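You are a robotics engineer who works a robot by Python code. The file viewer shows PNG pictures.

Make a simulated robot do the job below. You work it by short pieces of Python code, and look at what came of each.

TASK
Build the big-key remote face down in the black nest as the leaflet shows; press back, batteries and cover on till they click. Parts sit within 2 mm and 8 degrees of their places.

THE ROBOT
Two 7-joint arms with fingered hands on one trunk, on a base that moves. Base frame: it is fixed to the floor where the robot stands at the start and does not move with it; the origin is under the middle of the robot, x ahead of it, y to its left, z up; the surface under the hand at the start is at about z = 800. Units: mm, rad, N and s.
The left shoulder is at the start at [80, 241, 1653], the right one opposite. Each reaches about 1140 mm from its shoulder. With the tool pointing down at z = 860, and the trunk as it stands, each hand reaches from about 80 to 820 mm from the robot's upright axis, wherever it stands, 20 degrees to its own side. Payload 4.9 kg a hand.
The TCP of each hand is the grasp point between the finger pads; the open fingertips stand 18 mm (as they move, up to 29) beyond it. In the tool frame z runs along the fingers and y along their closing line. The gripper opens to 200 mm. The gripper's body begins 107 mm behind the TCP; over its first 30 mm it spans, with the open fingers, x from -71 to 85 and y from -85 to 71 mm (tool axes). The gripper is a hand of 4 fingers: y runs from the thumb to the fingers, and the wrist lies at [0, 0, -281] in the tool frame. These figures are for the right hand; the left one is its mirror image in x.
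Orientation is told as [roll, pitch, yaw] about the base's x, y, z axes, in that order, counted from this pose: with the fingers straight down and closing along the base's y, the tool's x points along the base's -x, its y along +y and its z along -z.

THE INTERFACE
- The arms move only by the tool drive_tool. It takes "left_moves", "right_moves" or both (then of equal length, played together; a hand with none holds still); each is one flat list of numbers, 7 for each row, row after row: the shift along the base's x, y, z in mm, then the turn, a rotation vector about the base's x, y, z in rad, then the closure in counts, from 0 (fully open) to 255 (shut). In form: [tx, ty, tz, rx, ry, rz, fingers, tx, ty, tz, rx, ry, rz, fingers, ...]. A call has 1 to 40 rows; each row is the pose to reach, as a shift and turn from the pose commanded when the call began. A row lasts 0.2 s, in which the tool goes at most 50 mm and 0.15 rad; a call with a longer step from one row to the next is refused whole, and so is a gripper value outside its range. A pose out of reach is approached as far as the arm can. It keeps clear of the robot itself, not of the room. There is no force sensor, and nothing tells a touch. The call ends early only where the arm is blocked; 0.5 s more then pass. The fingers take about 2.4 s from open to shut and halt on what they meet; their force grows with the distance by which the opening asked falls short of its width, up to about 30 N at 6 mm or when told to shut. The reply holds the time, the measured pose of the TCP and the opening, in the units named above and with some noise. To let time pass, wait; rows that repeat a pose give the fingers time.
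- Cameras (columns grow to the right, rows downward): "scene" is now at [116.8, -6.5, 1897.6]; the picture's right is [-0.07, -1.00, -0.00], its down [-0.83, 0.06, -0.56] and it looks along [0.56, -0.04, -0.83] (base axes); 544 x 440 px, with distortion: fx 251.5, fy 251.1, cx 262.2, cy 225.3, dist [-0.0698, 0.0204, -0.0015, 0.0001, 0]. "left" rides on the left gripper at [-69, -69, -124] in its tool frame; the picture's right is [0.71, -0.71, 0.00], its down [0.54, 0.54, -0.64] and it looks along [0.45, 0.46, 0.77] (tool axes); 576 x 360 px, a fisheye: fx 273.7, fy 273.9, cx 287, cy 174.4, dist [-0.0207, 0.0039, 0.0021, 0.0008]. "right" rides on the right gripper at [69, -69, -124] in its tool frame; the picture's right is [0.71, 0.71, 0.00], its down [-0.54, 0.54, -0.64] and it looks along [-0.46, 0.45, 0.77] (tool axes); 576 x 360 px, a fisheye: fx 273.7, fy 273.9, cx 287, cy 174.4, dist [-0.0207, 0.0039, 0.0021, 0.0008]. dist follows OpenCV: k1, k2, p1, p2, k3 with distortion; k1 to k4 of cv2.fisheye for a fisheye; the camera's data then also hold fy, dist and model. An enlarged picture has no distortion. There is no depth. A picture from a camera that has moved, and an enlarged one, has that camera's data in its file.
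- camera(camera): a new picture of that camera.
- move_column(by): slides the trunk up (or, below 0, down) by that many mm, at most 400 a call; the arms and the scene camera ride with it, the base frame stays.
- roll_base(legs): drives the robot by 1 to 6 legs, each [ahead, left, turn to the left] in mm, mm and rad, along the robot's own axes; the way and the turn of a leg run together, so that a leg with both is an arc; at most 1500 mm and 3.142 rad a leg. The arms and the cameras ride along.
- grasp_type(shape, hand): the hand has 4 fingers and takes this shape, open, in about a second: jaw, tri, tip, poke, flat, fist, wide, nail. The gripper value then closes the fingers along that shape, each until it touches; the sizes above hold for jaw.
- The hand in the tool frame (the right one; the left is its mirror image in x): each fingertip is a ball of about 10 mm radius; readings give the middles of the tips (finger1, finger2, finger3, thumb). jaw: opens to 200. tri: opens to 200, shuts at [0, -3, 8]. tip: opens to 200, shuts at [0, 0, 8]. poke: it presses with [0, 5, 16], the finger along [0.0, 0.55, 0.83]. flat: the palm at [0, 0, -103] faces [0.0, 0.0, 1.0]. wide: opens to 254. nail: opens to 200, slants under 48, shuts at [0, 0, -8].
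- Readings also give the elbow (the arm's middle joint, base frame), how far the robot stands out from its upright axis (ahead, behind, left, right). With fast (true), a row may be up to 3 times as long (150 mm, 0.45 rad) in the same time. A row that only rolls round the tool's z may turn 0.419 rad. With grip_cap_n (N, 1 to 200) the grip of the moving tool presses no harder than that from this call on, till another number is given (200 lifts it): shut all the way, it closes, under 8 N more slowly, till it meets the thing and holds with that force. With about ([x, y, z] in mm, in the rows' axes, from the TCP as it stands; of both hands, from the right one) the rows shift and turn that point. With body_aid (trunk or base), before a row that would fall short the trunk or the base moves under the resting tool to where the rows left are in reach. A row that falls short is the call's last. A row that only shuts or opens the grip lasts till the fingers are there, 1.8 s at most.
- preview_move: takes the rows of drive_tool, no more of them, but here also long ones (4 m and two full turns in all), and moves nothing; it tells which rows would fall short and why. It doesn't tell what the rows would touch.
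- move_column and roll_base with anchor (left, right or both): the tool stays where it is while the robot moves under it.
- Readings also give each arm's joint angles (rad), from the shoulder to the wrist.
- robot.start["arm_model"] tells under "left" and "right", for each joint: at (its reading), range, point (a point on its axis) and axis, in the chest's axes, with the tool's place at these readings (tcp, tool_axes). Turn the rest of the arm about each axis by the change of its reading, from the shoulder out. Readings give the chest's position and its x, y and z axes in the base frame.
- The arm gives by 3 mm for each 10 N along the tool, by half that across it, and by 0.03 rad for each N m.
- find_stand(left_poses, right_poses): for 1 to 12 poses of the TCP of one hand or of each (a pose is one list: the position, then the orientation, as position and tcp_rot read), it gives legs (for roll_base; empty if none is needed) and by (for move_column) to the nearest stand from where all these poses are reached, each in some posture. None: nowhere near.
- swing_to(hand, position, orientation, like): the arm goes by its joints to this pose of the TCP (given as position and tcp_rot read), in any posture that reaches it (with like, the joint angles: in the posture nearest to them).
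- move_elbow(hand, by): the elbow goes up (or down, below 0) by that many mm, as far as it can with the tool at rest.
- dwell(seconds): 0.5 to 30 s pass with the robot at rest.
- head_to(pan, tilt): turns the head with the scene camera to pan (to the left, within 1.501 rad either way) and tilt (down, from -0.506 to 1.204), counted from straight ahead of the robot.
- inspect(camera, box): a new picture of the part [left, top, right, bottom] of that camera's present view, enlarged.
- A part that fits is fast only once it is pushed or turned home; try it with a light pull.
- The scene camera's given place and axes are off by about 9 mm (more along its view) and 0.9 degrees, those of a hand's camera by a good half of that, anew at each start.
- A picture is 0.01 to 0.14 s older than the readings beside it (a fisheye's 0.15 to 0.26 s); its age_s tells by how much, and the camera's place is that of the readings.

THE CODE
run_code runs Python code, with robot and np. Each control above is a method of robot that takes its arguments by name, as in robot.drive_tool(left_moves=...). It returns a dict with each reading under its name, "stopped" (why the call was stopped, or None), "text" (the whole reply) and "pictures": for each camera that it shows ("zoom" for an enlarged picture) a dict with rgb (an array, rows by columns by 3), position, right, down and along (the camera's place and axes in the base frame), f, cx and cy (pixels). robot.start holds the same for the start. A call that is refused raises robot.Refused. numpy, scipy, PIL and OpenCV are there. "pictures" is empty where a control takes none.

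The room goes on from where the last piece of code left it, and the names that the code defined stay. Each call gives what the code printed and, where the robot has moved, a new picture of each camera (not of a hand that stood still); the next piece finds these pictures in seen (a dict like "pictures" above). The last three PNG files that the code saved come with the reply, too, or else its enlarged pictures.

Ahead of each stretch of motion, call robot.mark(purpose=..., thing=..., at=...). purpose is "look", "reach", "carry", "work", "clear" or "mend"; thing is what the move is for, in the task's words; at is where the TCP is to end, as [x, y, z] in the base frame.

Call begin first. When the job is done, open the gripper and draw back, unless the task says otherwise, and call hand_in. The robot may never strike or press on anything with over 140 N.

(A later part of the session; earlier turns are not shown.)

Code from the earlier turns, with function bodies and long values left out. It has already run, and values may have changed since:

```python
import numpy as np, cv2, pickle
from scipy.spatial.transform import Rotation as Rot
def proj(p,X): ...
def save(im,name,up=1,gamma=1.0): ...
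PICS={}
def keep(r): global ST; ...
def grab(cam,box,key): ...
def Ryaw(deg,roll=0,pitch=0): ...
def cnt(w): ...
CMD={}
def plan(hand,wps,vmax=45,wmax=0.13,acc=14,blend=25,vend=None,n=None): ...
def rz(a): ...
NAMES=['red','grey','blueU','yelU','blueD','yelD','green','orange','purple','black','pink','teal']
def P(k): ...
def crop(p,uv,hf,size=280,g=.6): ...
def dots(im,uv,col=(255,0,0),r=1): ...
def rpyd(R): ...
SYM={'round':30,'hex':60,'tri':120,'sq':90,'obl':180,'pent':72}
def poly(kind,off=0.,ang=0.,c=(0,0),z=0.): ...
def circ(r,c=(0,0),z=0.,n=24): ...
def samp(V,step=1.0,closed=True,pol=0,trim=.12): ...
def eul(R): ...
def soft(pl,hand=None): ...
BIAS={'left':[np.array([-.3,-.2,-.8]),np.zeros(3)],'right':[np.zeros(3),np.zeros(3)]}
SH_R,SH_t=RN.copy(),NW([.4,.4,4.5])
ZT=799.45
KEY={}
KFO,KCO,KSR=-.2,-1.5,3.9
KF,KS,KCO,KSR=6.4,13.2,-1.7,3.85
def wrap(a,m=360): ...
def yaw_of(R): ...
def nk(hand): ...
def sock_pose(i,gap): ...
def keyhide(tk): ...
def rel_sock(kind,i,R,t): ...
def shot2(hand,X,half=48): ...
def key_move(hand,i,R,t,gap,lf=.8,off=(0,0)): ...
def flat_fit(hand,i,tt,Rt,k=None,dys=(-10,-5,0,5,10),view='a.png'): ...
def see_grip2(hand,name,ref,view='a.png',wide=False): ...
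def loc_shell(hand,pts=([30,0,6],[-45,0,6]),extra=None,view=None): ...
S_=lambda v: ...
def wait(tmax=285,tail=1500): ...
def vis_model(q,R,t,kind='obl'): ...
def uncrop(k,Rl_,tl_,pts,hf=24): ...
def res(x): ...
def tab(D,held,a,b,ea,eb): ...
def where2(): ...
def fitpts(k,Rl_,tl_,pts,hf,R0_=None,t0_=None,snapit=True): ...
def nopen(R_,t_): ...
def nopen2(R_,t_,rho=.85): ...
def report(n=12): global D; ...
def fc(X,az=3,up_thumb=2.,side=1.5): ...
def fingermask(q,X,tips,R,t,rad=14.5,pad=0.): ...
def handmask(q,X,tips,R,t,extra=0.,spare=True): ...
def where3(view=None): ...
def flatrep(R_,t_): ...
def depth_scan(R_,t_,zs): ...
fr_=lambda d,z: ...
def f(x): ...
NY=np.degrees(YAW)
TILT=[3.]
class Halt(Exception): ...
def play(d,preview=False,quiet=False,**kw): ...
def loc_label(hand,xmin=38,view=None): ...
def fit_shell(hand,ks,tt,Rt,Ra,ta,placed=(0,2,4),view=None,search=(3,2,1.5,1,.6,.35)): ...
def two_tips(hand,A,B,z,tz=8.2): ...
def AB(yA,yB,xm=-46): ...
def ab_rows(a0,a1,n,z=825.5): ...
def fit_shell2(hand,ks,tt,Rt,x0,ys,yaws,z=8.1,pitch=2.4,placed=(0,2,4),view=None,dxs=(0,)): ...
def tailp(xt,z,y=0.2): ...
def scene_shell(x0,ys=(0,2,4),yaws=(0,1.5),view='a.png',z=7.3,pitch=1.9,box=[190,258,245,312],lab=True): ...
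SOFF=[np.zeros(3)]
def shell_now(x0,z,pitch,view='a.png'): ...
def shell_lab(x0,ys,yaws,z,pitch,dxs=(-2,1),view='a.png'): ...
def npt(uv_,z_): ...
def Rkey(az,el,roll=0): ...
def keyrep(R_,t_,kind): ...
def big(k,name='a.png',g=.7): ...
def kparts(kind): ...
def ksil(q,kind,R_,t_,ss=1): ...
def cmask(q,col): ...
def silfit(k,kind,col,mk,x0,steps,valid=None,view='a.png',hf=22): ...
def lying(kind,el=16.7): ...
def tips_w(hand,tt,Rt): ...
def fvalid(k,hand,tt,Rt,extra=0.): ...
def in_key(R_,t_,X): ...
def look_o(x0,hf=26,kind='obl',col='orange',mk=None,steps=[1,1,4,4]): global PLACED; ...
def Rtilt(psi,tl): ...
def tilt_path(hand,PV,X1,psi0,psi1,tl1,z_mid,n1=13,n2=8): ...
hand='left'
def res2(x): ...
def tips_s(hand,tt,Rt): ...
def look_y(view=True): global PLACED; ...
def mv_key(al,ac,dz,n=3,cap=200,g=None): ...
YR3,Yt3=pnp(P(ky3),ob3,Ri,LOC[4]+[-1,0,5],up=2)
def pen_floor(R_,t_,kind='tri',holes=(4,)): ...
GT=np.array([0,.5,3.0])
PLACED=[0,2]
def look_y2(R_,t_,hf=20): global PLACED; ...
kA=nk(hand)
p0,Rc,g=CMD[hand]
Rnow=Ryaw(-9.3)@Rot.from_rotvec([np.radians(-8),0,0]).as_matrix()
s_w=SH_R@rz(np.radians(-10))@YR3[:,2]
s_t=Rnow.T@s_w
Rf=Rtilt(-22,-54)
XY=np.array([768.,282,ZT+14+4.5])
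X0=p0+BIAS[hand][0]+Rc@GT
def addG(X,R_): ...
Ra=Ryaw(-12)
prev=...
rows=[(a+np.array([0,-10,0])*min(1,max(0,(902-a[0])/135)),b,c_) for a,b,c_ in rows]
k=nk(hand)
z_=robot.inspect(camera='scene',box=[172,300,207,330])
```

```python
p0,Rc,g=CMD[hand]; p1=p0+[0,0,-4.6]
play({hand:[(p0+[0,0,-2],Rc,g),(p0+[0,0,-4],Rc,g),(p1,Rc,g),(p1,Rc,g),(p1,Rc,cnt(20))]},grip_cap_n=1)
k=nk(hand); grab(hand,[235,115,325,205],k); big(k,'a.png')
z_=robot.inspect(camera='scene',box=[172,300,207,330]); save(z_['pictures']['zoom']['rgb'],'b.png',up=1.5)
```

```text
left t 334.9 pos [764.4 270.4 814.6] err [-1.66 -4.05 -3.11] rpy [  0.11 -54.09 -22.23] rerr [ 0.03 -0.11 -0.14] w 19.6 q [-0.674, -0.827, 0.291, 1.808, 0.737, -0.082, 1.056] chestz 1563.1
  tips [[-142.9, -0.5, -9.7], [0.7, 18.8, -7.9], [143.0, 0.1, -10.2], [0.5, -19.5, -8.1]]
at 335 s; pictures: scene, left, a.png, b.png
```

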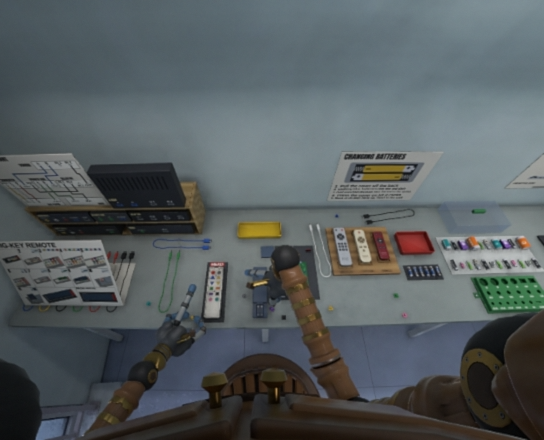

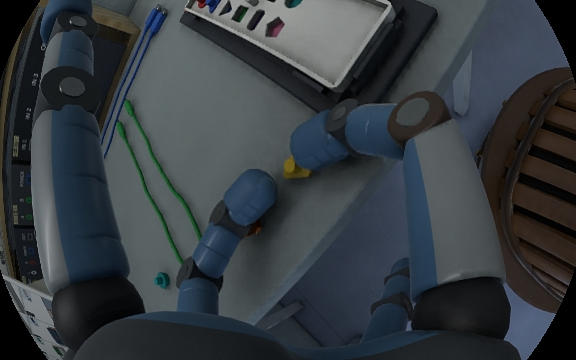

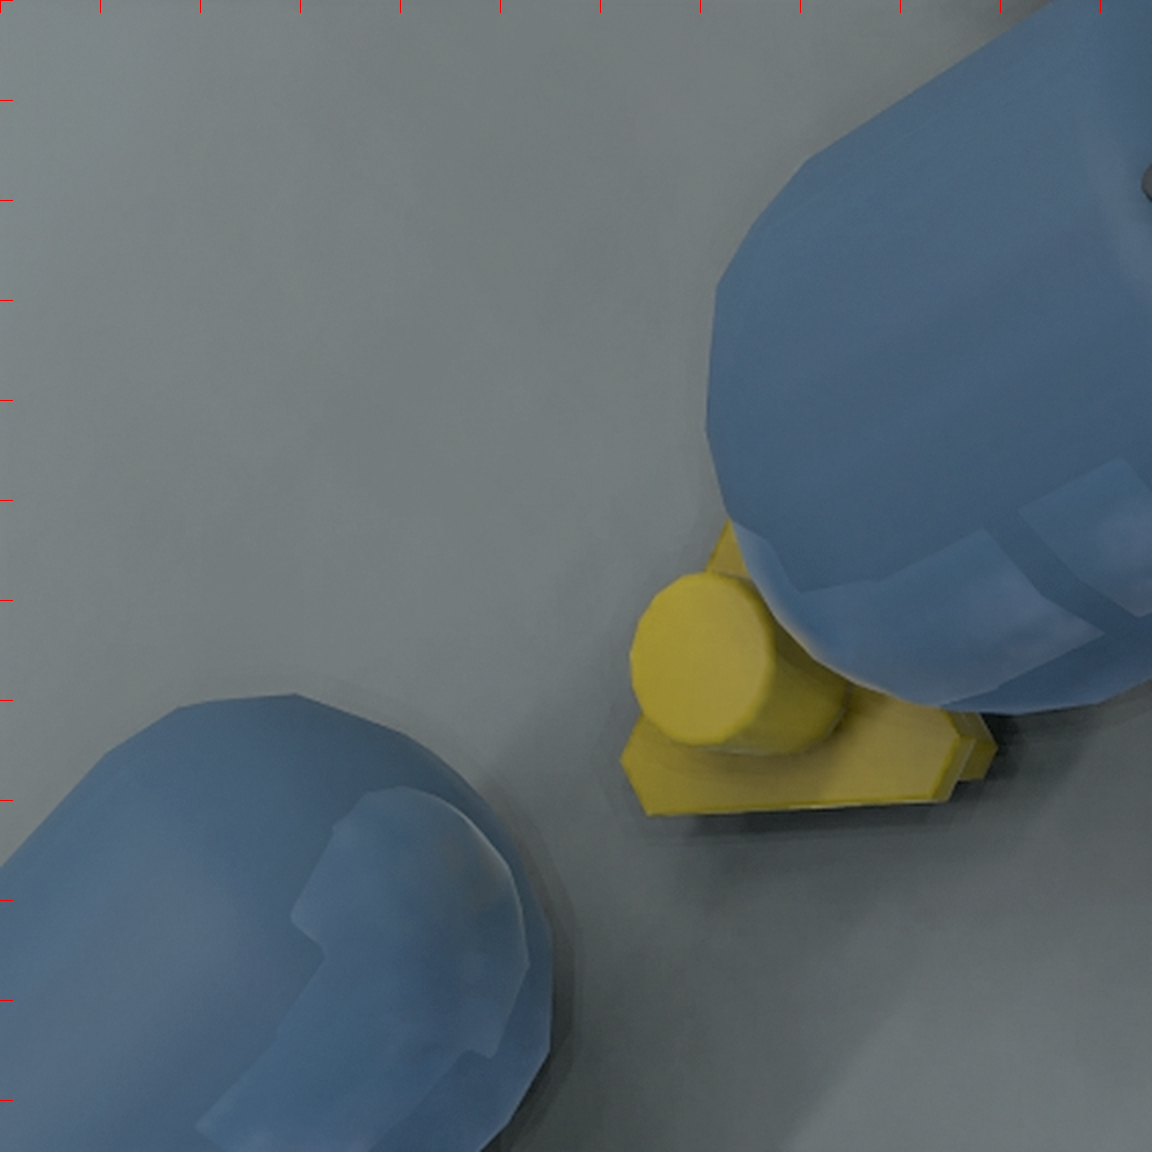

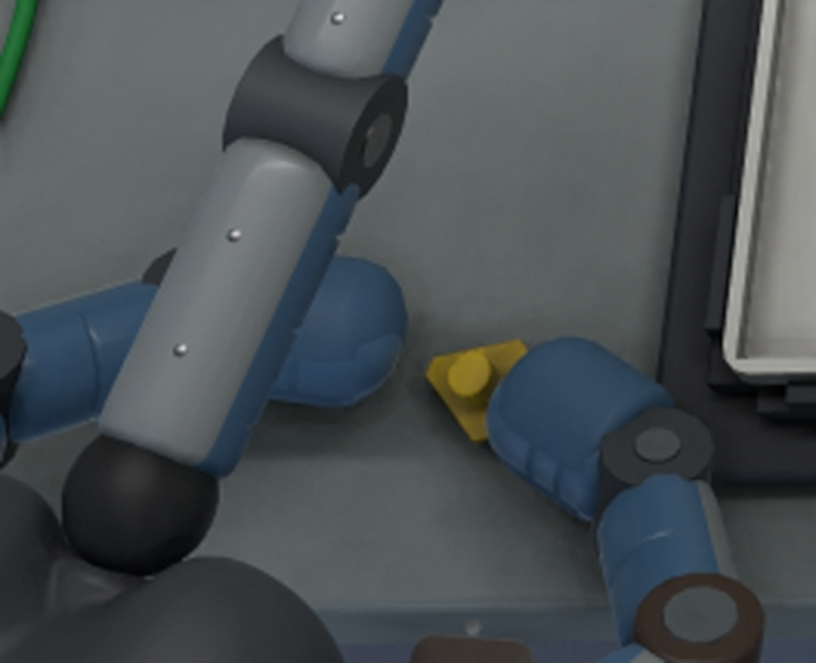

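```python
GTS={'left':np.array([.2,.4,3.0]),'right':np.array([-.4,.8,4.0])}; EN=3.0
def Rgrip(psi,roll=0): return Ryaw(psi)@Rot.from_rotvec([np.radians(roll),0,0]).as_matrix()
def n_reach_plan(hand,name,psi,bias,roll=0,w=17,zc=852,above=4.5,vmax=48,pre=None):
    K=KEY[name]; BIAS[hand]=[np.array(bias,float),np.zeros(3)]; Rg=Rgrip(psi,roll)
    tg=K['t']+[0,0,13.2-EN+above]-Rg@GTS[hand]-BIAS[hand][0]; p0,Rc,g=CMD[hand]; d=tg-p0; u=np.r_[d[:2]/np.linalg.norm(d[:2]),0]
    w0=[(np.r_[p0[:2],zc]+u*12,None,cnt(w))] if p0[2]<zc-4 else []
    return soft(plan(hand,w0+(pre or [])+[(np.r_[tg[:2],zc-4],Rg,cnt(w)),(tg,None,cnt(w))],vmax=vmax,acc=20,vend=11,blend=22),hand),tg
# left: rise and level, then wait aside
p0,Rc,g=CMD['left']; g=cnt(20)
rowsL=[(p0+[0,0,4],Rc,g),(p0+[0,1,13],Rtilt(-22,-52),g)]+[(p0+[dx,dy,z_],Rtilt(ps,tl),g) for dx,dy,z_,ps,tl in ((0,5,22,-21,-45),(0,14,29,-19,-38),(0,30,34,-16,-31),(1,52,38,-13,-24),(2,78,41,-10,-17),(3,104,43,-6,-10.5),(4,128,44,-1,-5),(5,148,44,5,-1),(6,164,44,12,0),(7,175,44,19,0),(8,181,44,24,0),(8,183,44,26,0))]
r=keep(robot.grasp_type(shape='nail',hand='right')); CMD['right'][2]=0
plR,tg=n_reach_plan('right','yellowR',-105,(-2.2,3.2,-.8),zc=872,vmax=36); plR=[(a,b,cnt(17)) for a,b,c_ in plR]
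print(len(plR),len(rowsL),[np.round(a[2]) for a,b,c_ in plR])
plR=[(CMD['right'][0],CMD['right'][1],cnt(17))]*0+plR
print(play({'left':rowsL,'right':plR},preview=True))
```

```text
11 14 [np.float64(875.0), np.float64(874.0), np.float64(873.0), np.float64(871.0), np.float64(870.0), np.float64(867.0), np.float64(849.0), np.float64(829.0), np.float64(820.0), np.float64(819.0), np.float64(819.0)]
every row is in reach
left fingertips at the last pose, as now bent (base frame): [[905.0, 518.0, 872.0], [765.0, 471.0, 867.0], [644.0, 391.0, 869.0], [782.0, 436.0, 867.0]]
right fingertips at the last pose, as now bent (base frame): [[800.0, -127.0, 831.0], [868.0, -297.0, 809.0], [725.0, -406.0, 829.0], [656.0, -240.0, 810.0]]
at 336 s; pictures: scene, right
```

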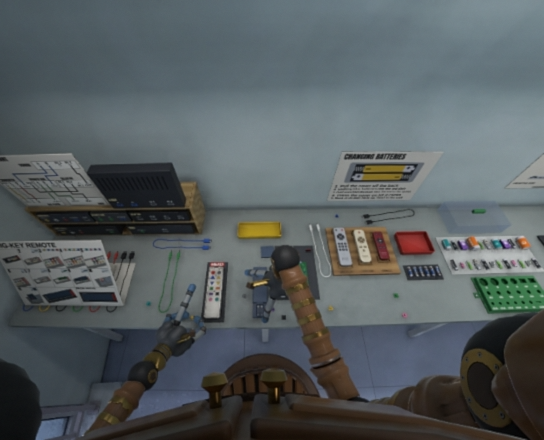

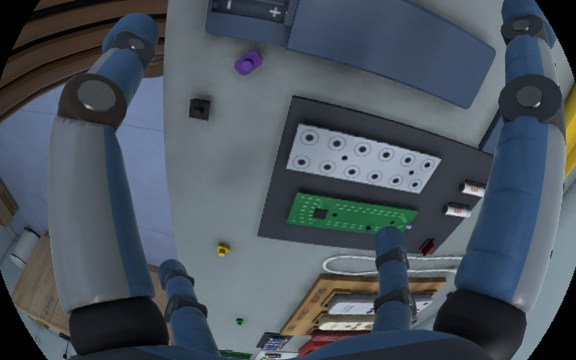

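```python
rowsL=[(p0+[0,0,4],Rc,g),(p0+[0,1,13],Rtilt(-22,-52),g)]+[(p0+[dx,dy,z_],Rtilt(ps,tl),g) for dx,dy,z_,ps,tl in ((0,5,22,-21,-45),(0,14,29,-19,-38),(0,30,34,-16,-31),(1,50,38,-13,-24),(2,74,41,-10,-17),(3,98,43,-6,-10.5),(4,120,44,-1,-5),(5,138,44,5,-1),(6,151,44,10,0),(7,158,44,13,0),(7,160,44,14,0))]
plR,tg=n_reach_plan('right','yellowR',-105,(-2.2,3.2,-.8),zc=872,vmax=21); plR=[(a,b,cnt(17)) for a,b,c_ in plR]; print(len(plR))
robot.mark(purpose='reach',thing='yellow key',at=[float(v) for v in tg])
play({'left':rowsL,'right':plR},grip_cap_n=200); TILT[0]=8
hand='right'
def n_see(hand,name,ref=None,view='a.png',wide=False):
    H,t,tt,Rt=see_grip2(hand,name,ref,view=view,wide=wide); print('G in key frame',np.round(tt+Rt@GTS[hand]-t,1)); return H,t,tt,Rt
H,t,tt,Rt=n_see(hand,'yellowR','mat')
```

```text
15
left t 339.5 pos [773.  430.5 857.6] err [-0.06 -3.95 -4.11] rpy [ 0.17 -0.11 14.04] rerr [ 0.19 -0.07  0.04] w 19.6 q [-0.253, -0.305, 0.583, 1.96, 0.164, -1.698, 1.525] chestz 1563.8
  tips [[-145.9, 1.0, -12.4], [0.7, 18.8, -7.9], [143.4, -0.1, -10.8], [0.5, -19.5, -8.1]]
right t 339.5 pos [ 763.3 -266.9  819.9] err [0.59 2.86 0.95] rpy [   0.06    0.11 -105.31] rerr [ 0.1  -0.09 -0.31] w 20.8 q [0.278, -0.361, -0.086, 1.957, -0.03, -1.595, 0.072] chestz 1563.8
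  tips [[146.0, -0.3, -12.6], [0.5, 18.4, -7.8], [-146.5, 0.0, -13.7], [-0.5, -20.5, -9.4]]
mat seen off by [-0.79 -1.82  0.74] [0.01 0.   0.13] {'n': 89, 'med': 0.043, 'inl': 0.99}
bias [-1.15  6.13 -1.  ] [ 0.07 -0.01 -0.42]
yellowR was [ 761.18 -267.16  799.45] 1.9 now [ 761.28 -265.78  799.45] 0.5 {'n': 59, 'med': 0.07, 'inl': 0.8, 'score': 4.06} in tool [-2.17  0.3  18.5 ] | by size [-0.03 -2.45 14.04]
G in key frame [ 1.   1.6 14.5]
at 339 s; pictures: scene, right, left, a.png
```

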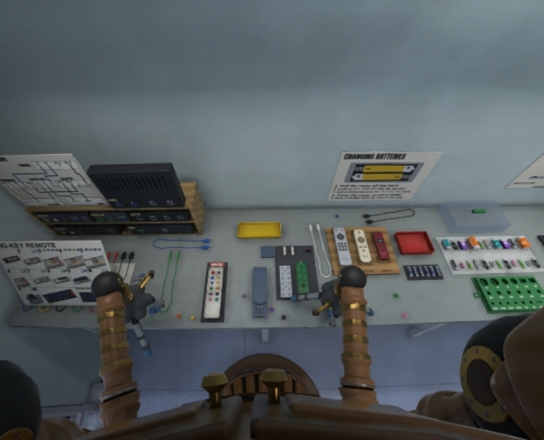

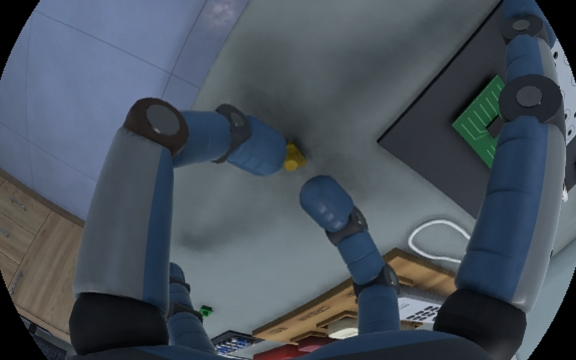

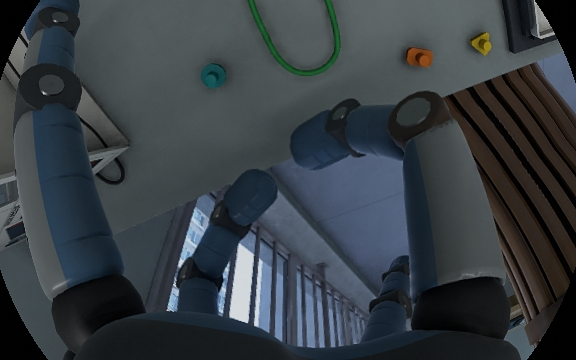

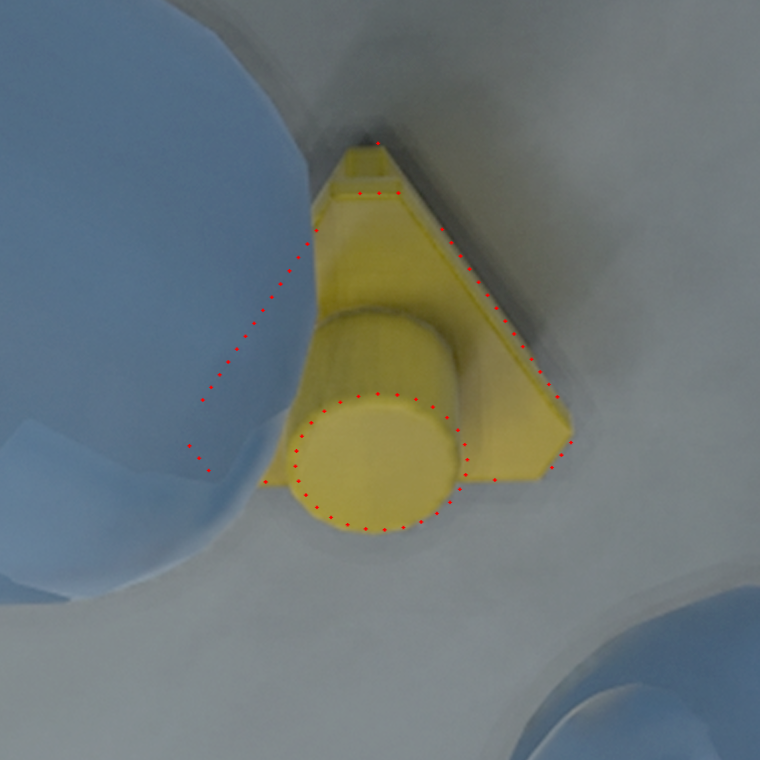

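```python
def n_pinch(hand,name,H,tt,Rt,t,en=None,cap=1):
    en=EN if en is None else en
    p0,Rc,g=CMD[hand]; d=t+[0,0,13.2-en]-(tt+Rt@GTS[hand]); tg=p0+d; print('centring by',d); lat=np.r_[d[:2],0]
    robot.mark(purpose='reach',thing=name.rstrip('NRFL')+' key',at=[float(v) for v in tg])
    play({hand:[(p0+lat+[0,0,d[2]*.45],Rc,g),(p0+lat+[0,0,d[2]*.92],Rc,g),(tg,Rc,g),(tg,Rc,255)]},grip_cap_n=cap)
n_pinch(hand,'yellowR',H,tt,Rt,t)
H,t,tt,Rt=n_see(hand,'yellowR','mat')
```

```text
centring by [-0.95 -1.56 -4.3 ]
right t 341.4 pos [ 761.7 -269.5  815.9] err [-0.06  1.82  1.25] rpy [   0.06    0.11 -105.31] rerr [ 0.1  -0.09 -0.31] w 1.1 q [0.279, -0.363, -0.08, 1.948, -0.028, -1.587, 0.065] chestz 1563.8
  tips [[143.3, 0.2, -11.2], [0.6, 9.1, -7.5], [-142.5, -0.1, -8.4], [0.1, -10.3, -8.9]]
mat seen off by [-0.32  1.03  0.76] [0.26 0.03 0.22] {'n': 90, 'med': 0.046, 'inl': 1.0}
bias [-1.19  5.65 -0.26] [-0.18 -0.07 -0.53]
yellowR was [ 761.28 -265.78  799.45] 0.5 now [ 762.5  -266.4   799.45] -1.2 {'n': 30, 'med': 0.018, 'inl': 0.97, 'score': 5.2} in tool [-0.15  2.03 14.94] | by size [-3.93  6.43 23.53]
G in key frame [-1.3  0.1 10.9]
at 341 s; pictures: scene, right, a.png
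```

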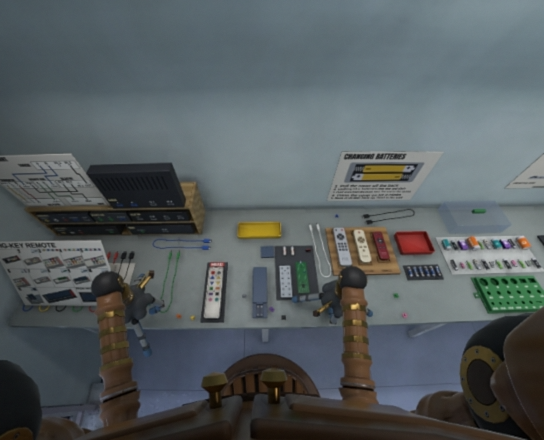

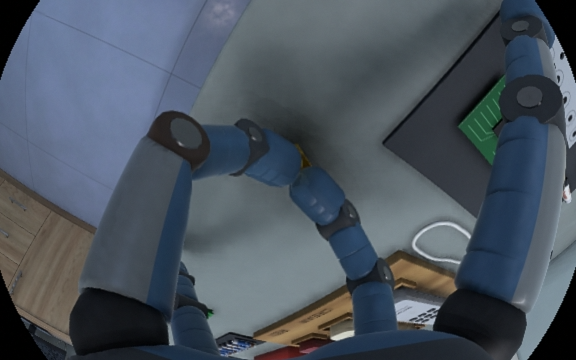

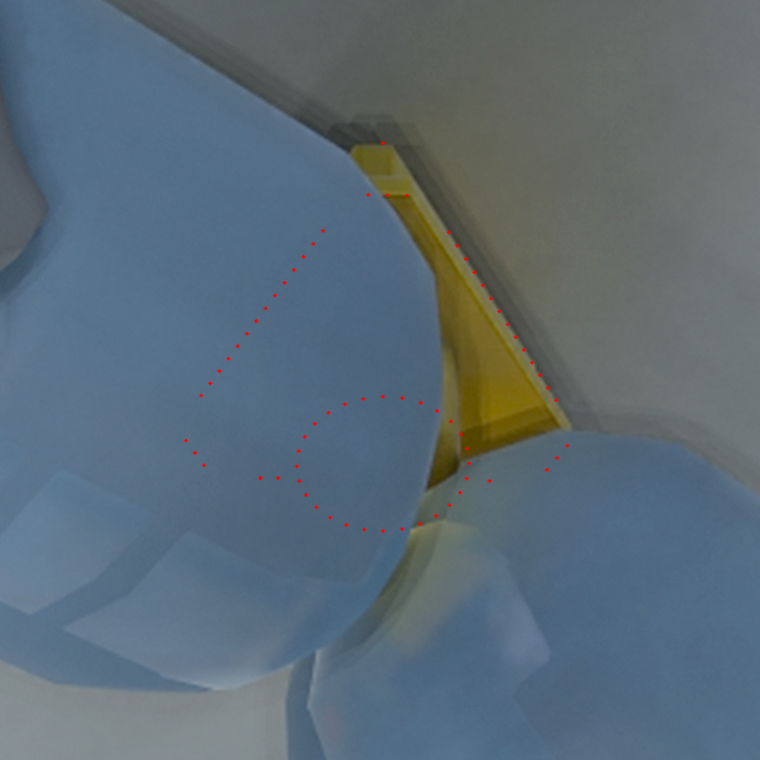

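```python
p0,Rc,g=CMD[hand]; kA=nk(hand); grab(hand,[250,115,340,205],kA)
robot.mark(purpose='carry',thing='yellow key',at=[float(v) for v in p0+[0,0,5]])
play({hand:[(p0+[0,0,dz],Rc,255) for dz in (1.5,3.5,5,5.3)]},grip_cap_n=1)
k=nk(hand); grab(hand,[250,115,340,205],k); save(np.hstack([PICS[kA]['rgb'],PICS[k]['rgb']]),'a.png',gamma=.65)
```

```text
right t 342.5 pos [ 761.5 -269.2  819.5] err [-0.26  2.12 -0.45] rpy [   0.06    0.11 -105.31] rerr [ 0.1  -0.09 -0.31] w 1.1 q [0.278, -0.365, -0.08, 1.96, -0.028, -1.595, 0.066] chestz 1563.8
  tips [[137.6, 0.0, -6.4], [0.6, 9.1, -7.5], [-142.0, 0.2, -9.5], [0.1, -10.3, -8.9]]
at 343 s; pictures: scene, right, a.png
```

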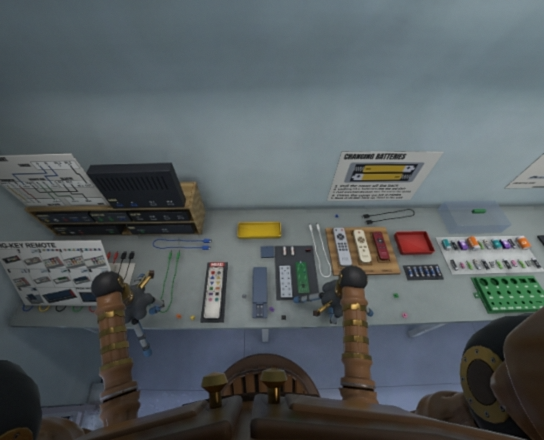

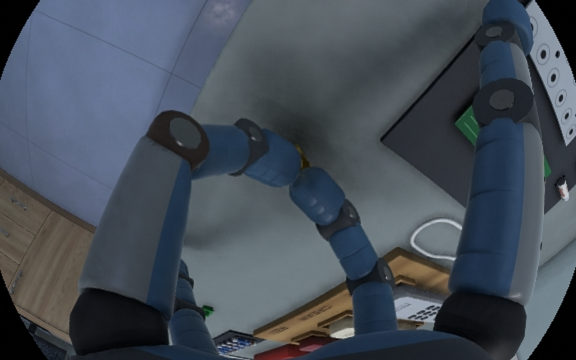

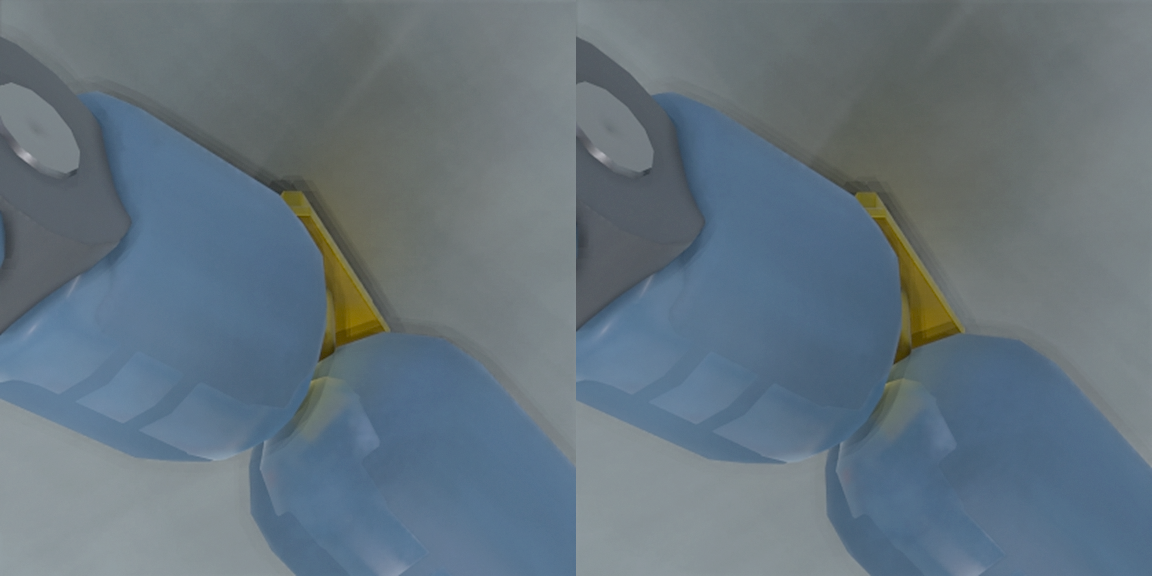

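```python
def n_carry(hand,name,i,psi,H,bias,gap=5,zc=856,vmax=48,lift=(2,7),other=None,pre=None):
    BIAS[hand]=[np.array(bias,float),np.zeros(3)]; Rk,tk=sock_pose(i,gap); kind=KEY[name]['kind']; best=None
    p0,Rc,g=CMD[hand]; Rw=Rc@H[0]
    for s in range(-720,721,SYM[kind]):
        dy=eul(Rk)[2]+s-eul(Rw)[2]; e=abs(yaw_of(Rc)+dy-psi-NY) if abs(dy)<=200 else 1e3
        e=abs(wrap(yaw_of(Rc)+dy-psi-NY))+abs(dy)*1e-3
        if best is None or e<best[0]: best=(e,dy)
    Rt_=rz(np.radians(best[1]))@Rc; pt=tk-Rt_@H[1]-BIAS[hand][0]; print('to',pt,rpyd(Rt_))
    robot.mark(purpose='carry',thing=name.rstrip('NRFL')+' key',at=[float(v) for v in pt])
    d=pt-p0; u=np.r_[d[:2]/np.linalg.norm(d[:2]),0]; pl=[(p0+[0,0,z_],Rc,255) for z_ in lift]; c0=CMD[hand]
    if pl: CMD[hand]=list(pl[-1])
    pl+=soft(plan(hand,[(np.r_[p0[:2],zc]+u*15,None,255)]+(pre or [])+[(np.r_[pt[:2],max(zc,pt[2]+14)],Rt_,255),(pt,None,255)],vmax=vmax,acc=22,vend=11,blend=22)); CMD[hand]=c0
    play({hand:pl,**(other or {})},grip_cap_n=1); print(len(pl),'rows')
def n_hole(hand,name,i,H,view='a.png',pts=None,refit=True):
    kind=KEY[name]['kind']; tk0=CMD[hand][0]+BIAS[hand][0]+CMD[hand][1]@H[1]
    tt,Rt=loc_shell(hand,pts=pts or ([35,0,6],[-45,0,6]),extra=keyhide(tk0)); k=shot2(hand,tk0+[0,0,5],44); q=P(k)
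    R_,t_=Rt@H[0],tt+Rt@H[1]; print('as gripped',end=' '); rel_sock(kind,i,R_,t_)
    Rk,tk=sock_pose(i,0); uv=proj(q,t_+[0,0,3])[0]; hf=17*q['f']/((t_-q['position'])@q['along']); s=1000/(2*hf); im=crop(q,uv,hf,1000)
    def dd(V,R1,t1,col): return dots(im,(proj(q,t1+samp(V,.6,trim=0)[:,:3]@R1.T)-uv)*s+499.5,col,1.1)
    im=dd(poly(kind,KFO,z=6.4),R_,t_,(255,0,0)); im=dd(poly(kind,KCO,z=.5),R_,t_,(255,0,255)); im=dd(circ(3.95,z=6.4),R_,t_,(255,0,0)); im=dd(poly(kind,-.7,z=0),Rk,tk,(0,255,0))
    save(im,view); return R_,t_,tt,Rt,k
HY=(H[0],np.array([-.1,1.7,14.6]))
n_carry(hand,'yellowR',3,-107,HY,(-.3,5.6,-1.2),lift=(4,))
R_,t_,tt,Rt,k=n_hole(hand,'yellowR',3,HY)
```

```text
to [917.38 169.33 836.74] [   0.     0.  -107.6]
right t 346.5 pos [918.3 170.7 836. ] err [ 0.92  1.37 -0.74] rpy [  -0.06   -0.06 -107.83] rerr [-0.04  0.07 -0.23] w 1.4 q [-0.262, 0.38, -0.677, 1.264, 0.234, -1.566, 1.213] chestz 1563.6
  tips [[137.6, 0.0, -6.4], [0.6, 9.1, -7.5], [-141.7, 0.4, -10.6], [0.1, -10.3, -8.9]]
16 rows
shell seen off by [-0.11  0.34  0.08] [-0.07 -0.18  0.11] {'n': 488, 'med': 0.038, 'inl': 0.92}
bias [ 0.38  5.49 -1.35] [-0.01  0.26 -0.3 ]
as gripped key vs hole: xyz [ 0.62 -0.08  4.85] yaw -0.3 lean [ 0.33 -0.15]
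at 347 s; pictures: scene, right, a.png
```

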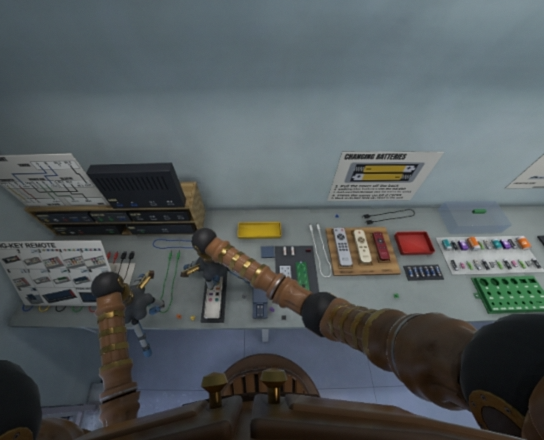

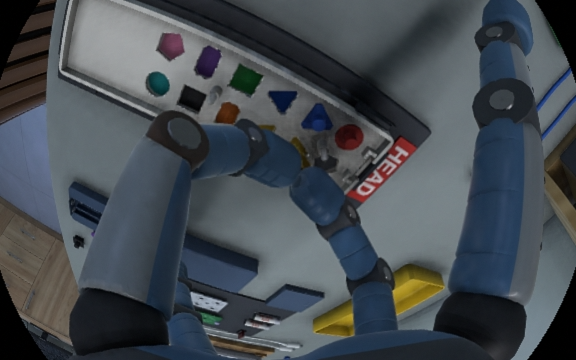

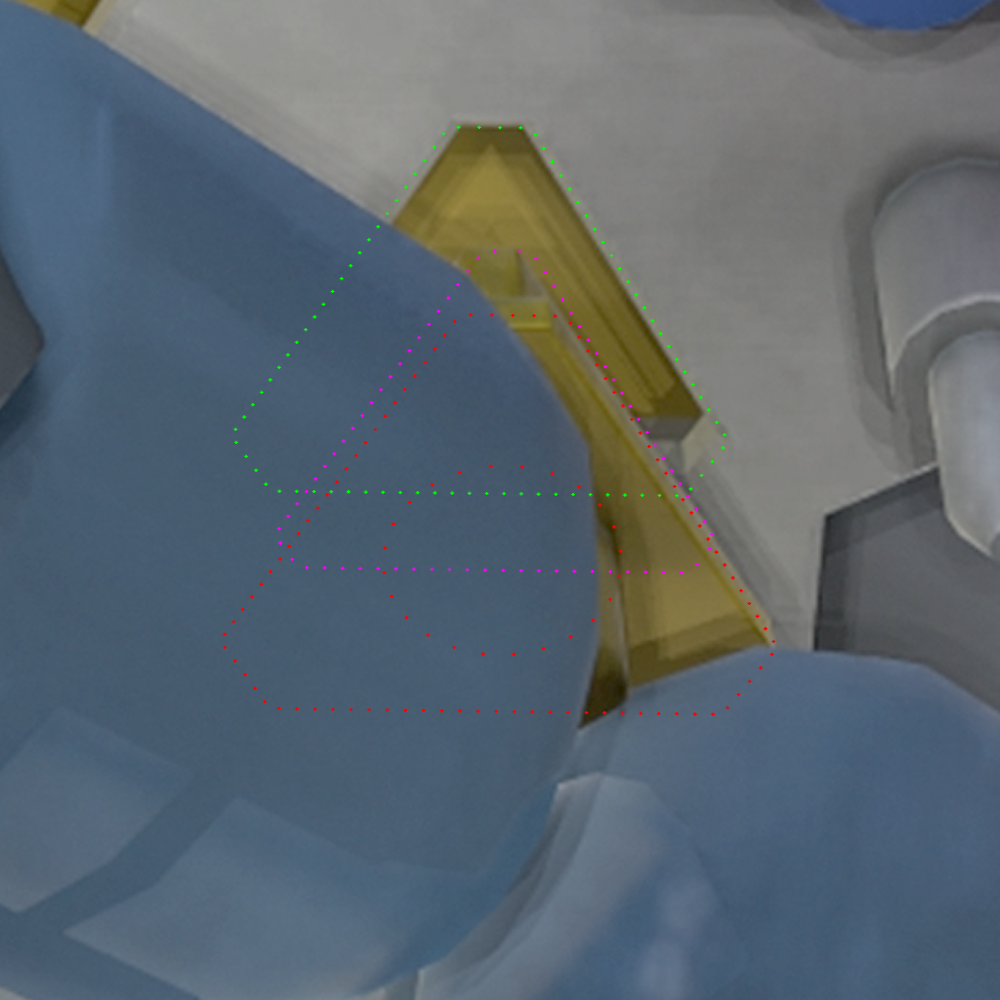

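```python
def n_insert(hand,name,i,H,R_,t_,gap=-2.2,up=20,pts=None,w=11):
    p1,R1=key_move(hand,i,R_,t_,1.0,0); p0=CMD[hand][0]; lat=np.r_[(p1-p0)[:2],0]; dz=(p1-p0)[2]
    play({hand:[(p0+lat+[0,0,dz*f_],R1,255) for f_ in (.3,.7,.95,1)]},grip_cap_n=1,quiet=True)
    R_,t_,tt,Rt,k=n_hole(hand,name,i,H,view='a.png',pts=pts); Rk,tk=sock_pose(i,gap); d=tk-t_
    if np.linalg.norm(d[:2])>1.6: raise Halt('off by %s'%d)
    p0,Rc,g=CMD[hand]; lat=np.r_[d[:2],0]*(np.linalg.norm(d[:2])>.3); p1=p0+lat+[0,0,d[2]]
    play({hand:[(p0+lat+[0,0,d[2]*f_],Rc,255) for f_ in (.1,.45,.8,1,1)]},grip_cap_n=1,quiet=True)
    R_,t_,tt,Rt,k=n_hole(hand,name,i,H,view='b.png',pts=pts); return R_,t_,tt,Rt,k
def n_release(hand,i,up=20,w=11,check=True):
    p1,Rc,g=CMD[hand]; robot.mark(purpose='clear',thing=NAMES[i][:-1 if NAMES[i][-1] in 'UD' else None].replace('yel','yellow')+' key',at=[float(v) for v in p1+[0,0,up]])
    play({hand:[(p1,Rc,cnt(w))]},grip_cap_n=1,quiet=True)
    play({hand:[(p1+[0,0,up*f_],Rc,cnt(17)) for f_ in (.15,.5,.85,.98,1)]},grip_cap_n=200,quiet=True)
    if i not in PLACED: PLACED.append(i)
    if check: tt,Rt=loc_shell(hand,pts=([35,0,6],[-45,0,6])); flat_fit(hand,i,tt,Rt,view='c.png')
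R_,t_,tt,Rt,k=n_insert(hand,'yellowR',3,HY,R_,t_)
```

```text
shell seen off by [ 0.24  1.06 -1.4 ] [-0.07 -0.14  0.11] {'n': 471, 'med': 0.035, 'inl': 0.93}
bias [0.55 4.48 0.15] [-0.11  0.3  -0.12]
as gripped key vs hole: xyz [ 0.22 -1.02  2.5 ] yaw 0.2 lean [ 0.37 -0.05]
shell seen off by [ 0.68  0.98 -0.26] [-0.03 -0.04  0.08] {'n': 425, 'med': 0.031, 'inl': 0.93}
bias [-0.58  4.02  0.33] [-0.11  0.24 -0.09]
as gripped key vs hole: xyz [-1.09 -0.53 -2.02] yaw 0.2 lean [ 0.31 -0.06]
at 349 s; pictures: scene, right, a.png, b.png
```

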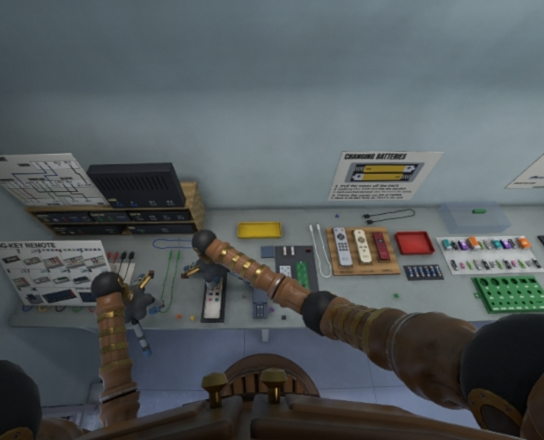

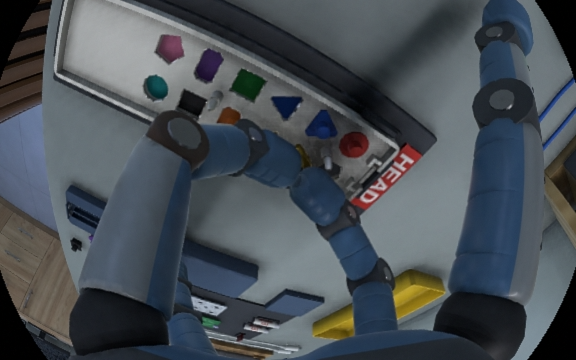

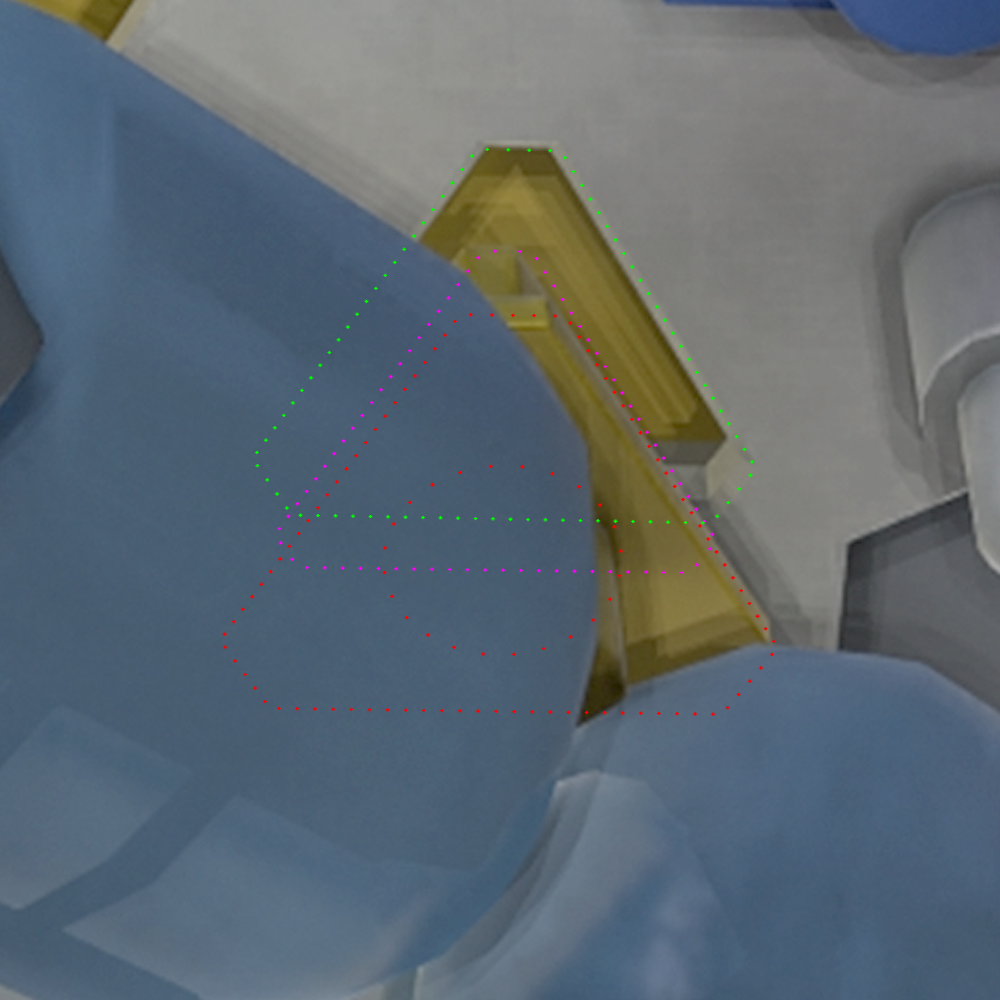

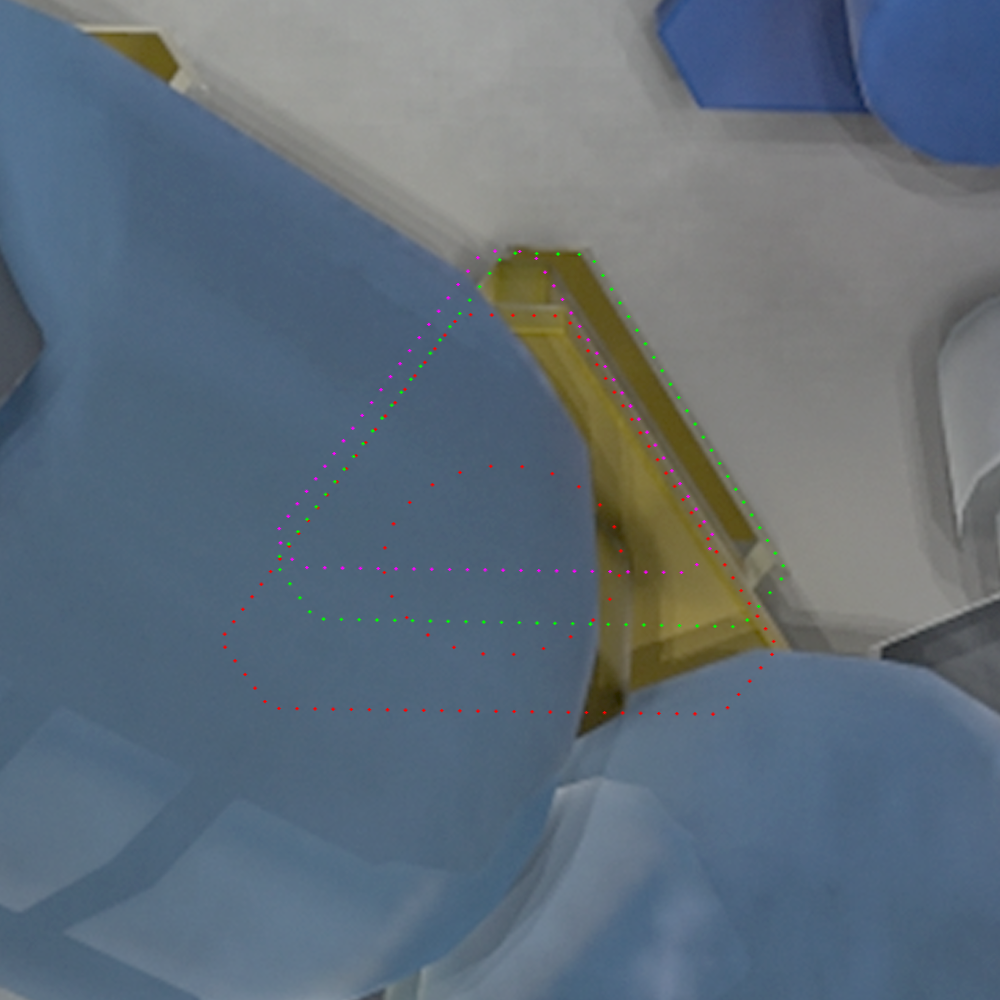

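```python
p0,Rc,g=CMD[hand]; p1=p0+SH_R@[1.0,.5,-1.5]
play({hand:[(p1,Rc,255),(p1,Rc,255)]},grip_cap_n=1,quiet=True)
n_release(hand,3)
```

```text
shell seen off by [-0.29 -0.06  0.89] [-0.07 -0.09  0.11] {'n': 521, 'med': 0.04, 'inl': 0.93}
bias [-0.13  4.42 -0.81] [-0.03  0.2  -0.09]
yelU {'n': 147, 'med': 0.031, 'inl': 1.0} key vs hole: xyz [-0.33  0.3  -5.  ] yaw -0.3 lean [0. 0.]
yelU {'n': 147, 'med': 0.033, 'inl': 1.0} key vs hole: xyz [-0.33  0.3  -5.  ] yaw -0.3 lean [0. 0.]
at 352 s; pictures: scene, right, c.png
```

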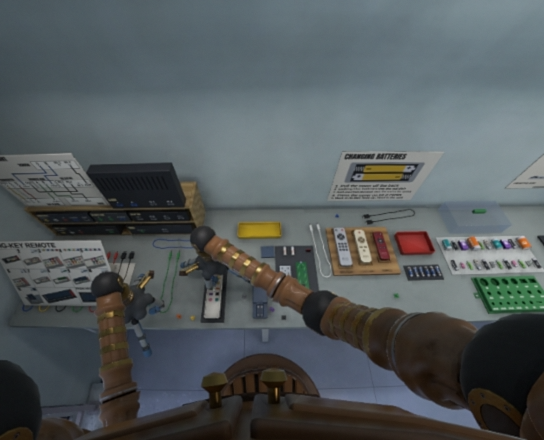

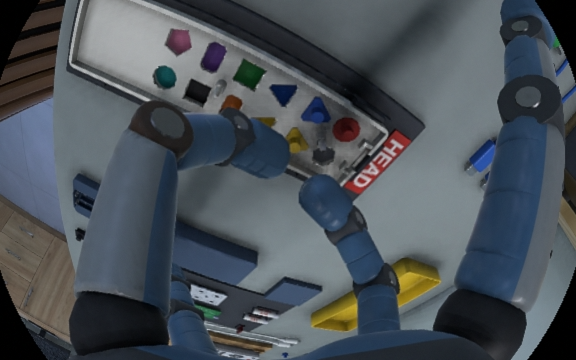

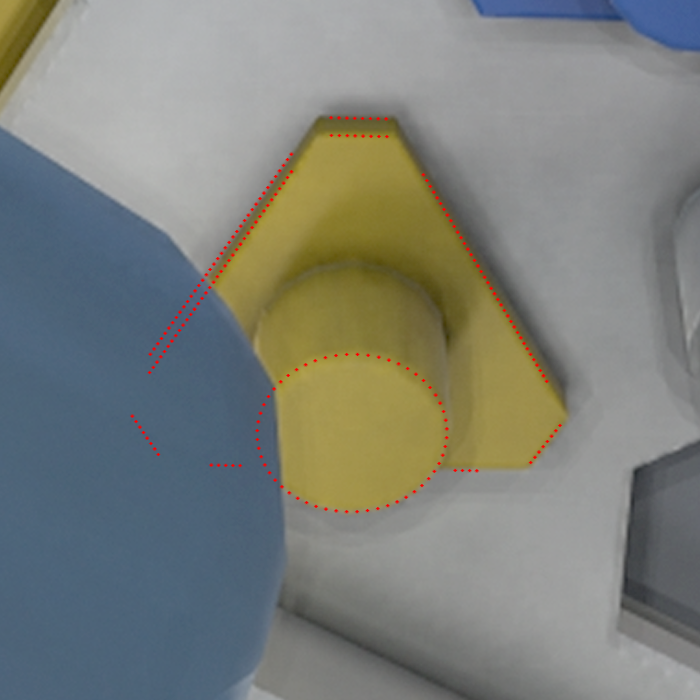

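```python
k=nk('scene'); grab('scene',[222,258,282,322],k); q=P(k); kback=k; big(k,'a.png',.6)
for nm,X in (('grey',KEY['grey']['t']),):
    print(nm,proj(q,X+SOFF[0]+[0,0,13.2])*2)
for X in ([835,35,819.5],[835,30,819.5],[956,27,819.5],[985,138,807]): print(X,proj(q,np.array(X,float)+SOFF[0])*2)
```

```text
grey [[441.3  514.17]]
[835, 35, 819.5] [[556.76 499.45]]
[835, 30, 819.5] [[573.8  498.27]]
[956, 27, 819.5] [[564.42 119.13]]
[985, 138, 807] [[215.17  75.37]]
at 352 s; pictures: a.png
```

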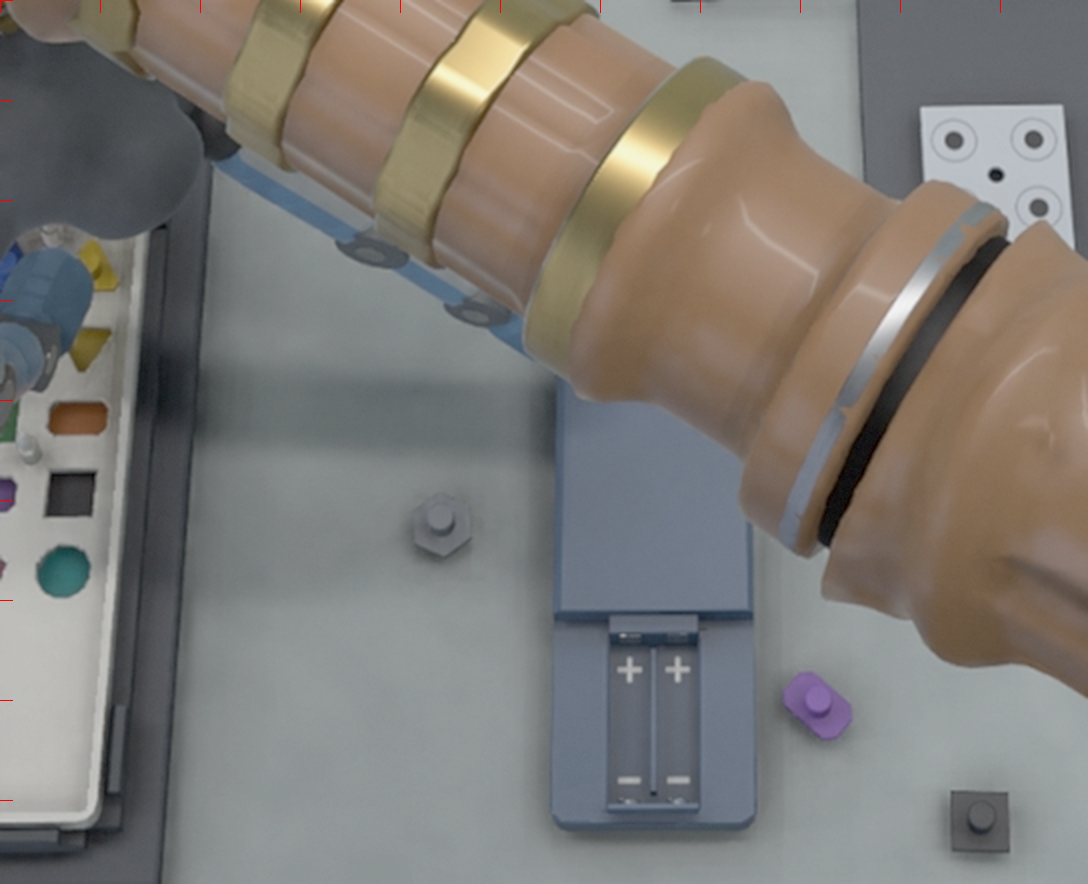

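```python
def n_reach(hand,name,psi,bias,roll=0,w=14,other=None,cap=200,**kw):
    pl,tg=n_reach_plan(hand,name,psi,bias,roll=roll,w=w,**kw); robot.mark(purpose='reach',thing=name.rstrip('NRFL')+' key',at=[float(v) for v in tg])
    play({hand:pl,**(other or {})},grip_cap_n=cap); print(len(pl),'rows')
n_reach(hand,'grey',24,(-.3,4.8,-.6),roll=4,w=13,zc=858,above=5.5)
H,t,tt,Rt=n_see(hand,'grey',([35,0,6],[-45,0,6]))
```

```text
right t 356.9 pos [834.7  64.8 818.4] err [-0.77  0.95 -1.4 ] rpy [-4.13 -0.06 24.01] rerr [-0.09 -0.1   0.01] w 12.3 q [0.356, 0.061, -1.121, 1.6, -0.012, -1.649, -1.225] chestz 1563.3
  tips [[146.5, 0.4, -13.4], [0.7, 16.4, -8.1], [-146.0, 0.4, -13.0], [-0.9, -15.9, -7.6]]
24 rows
shell seen off by [ 0.34  3.66 -0.4 ] [0.05 0.04 0.1 ] {'n': 685, 'med': 0.033, 'inl': 0.87}
bias [-1.16  1.21 -0.68] [-0.08 -0.11 -0.13]
grey was [835.32  69.29 799.45] 3.6 now [835.8   70.37 799.45] 3.6 {'n': 72, 'med': 0.055, 'inl': 0.86, 'score': 2.72} in tool [-3.49  5.65 19.32] | by size [-3.49  5.67 19.32]
G in key frame [-1.3 -4.7 15.6]
at 357 s; pictures: scene, right, a.png
```

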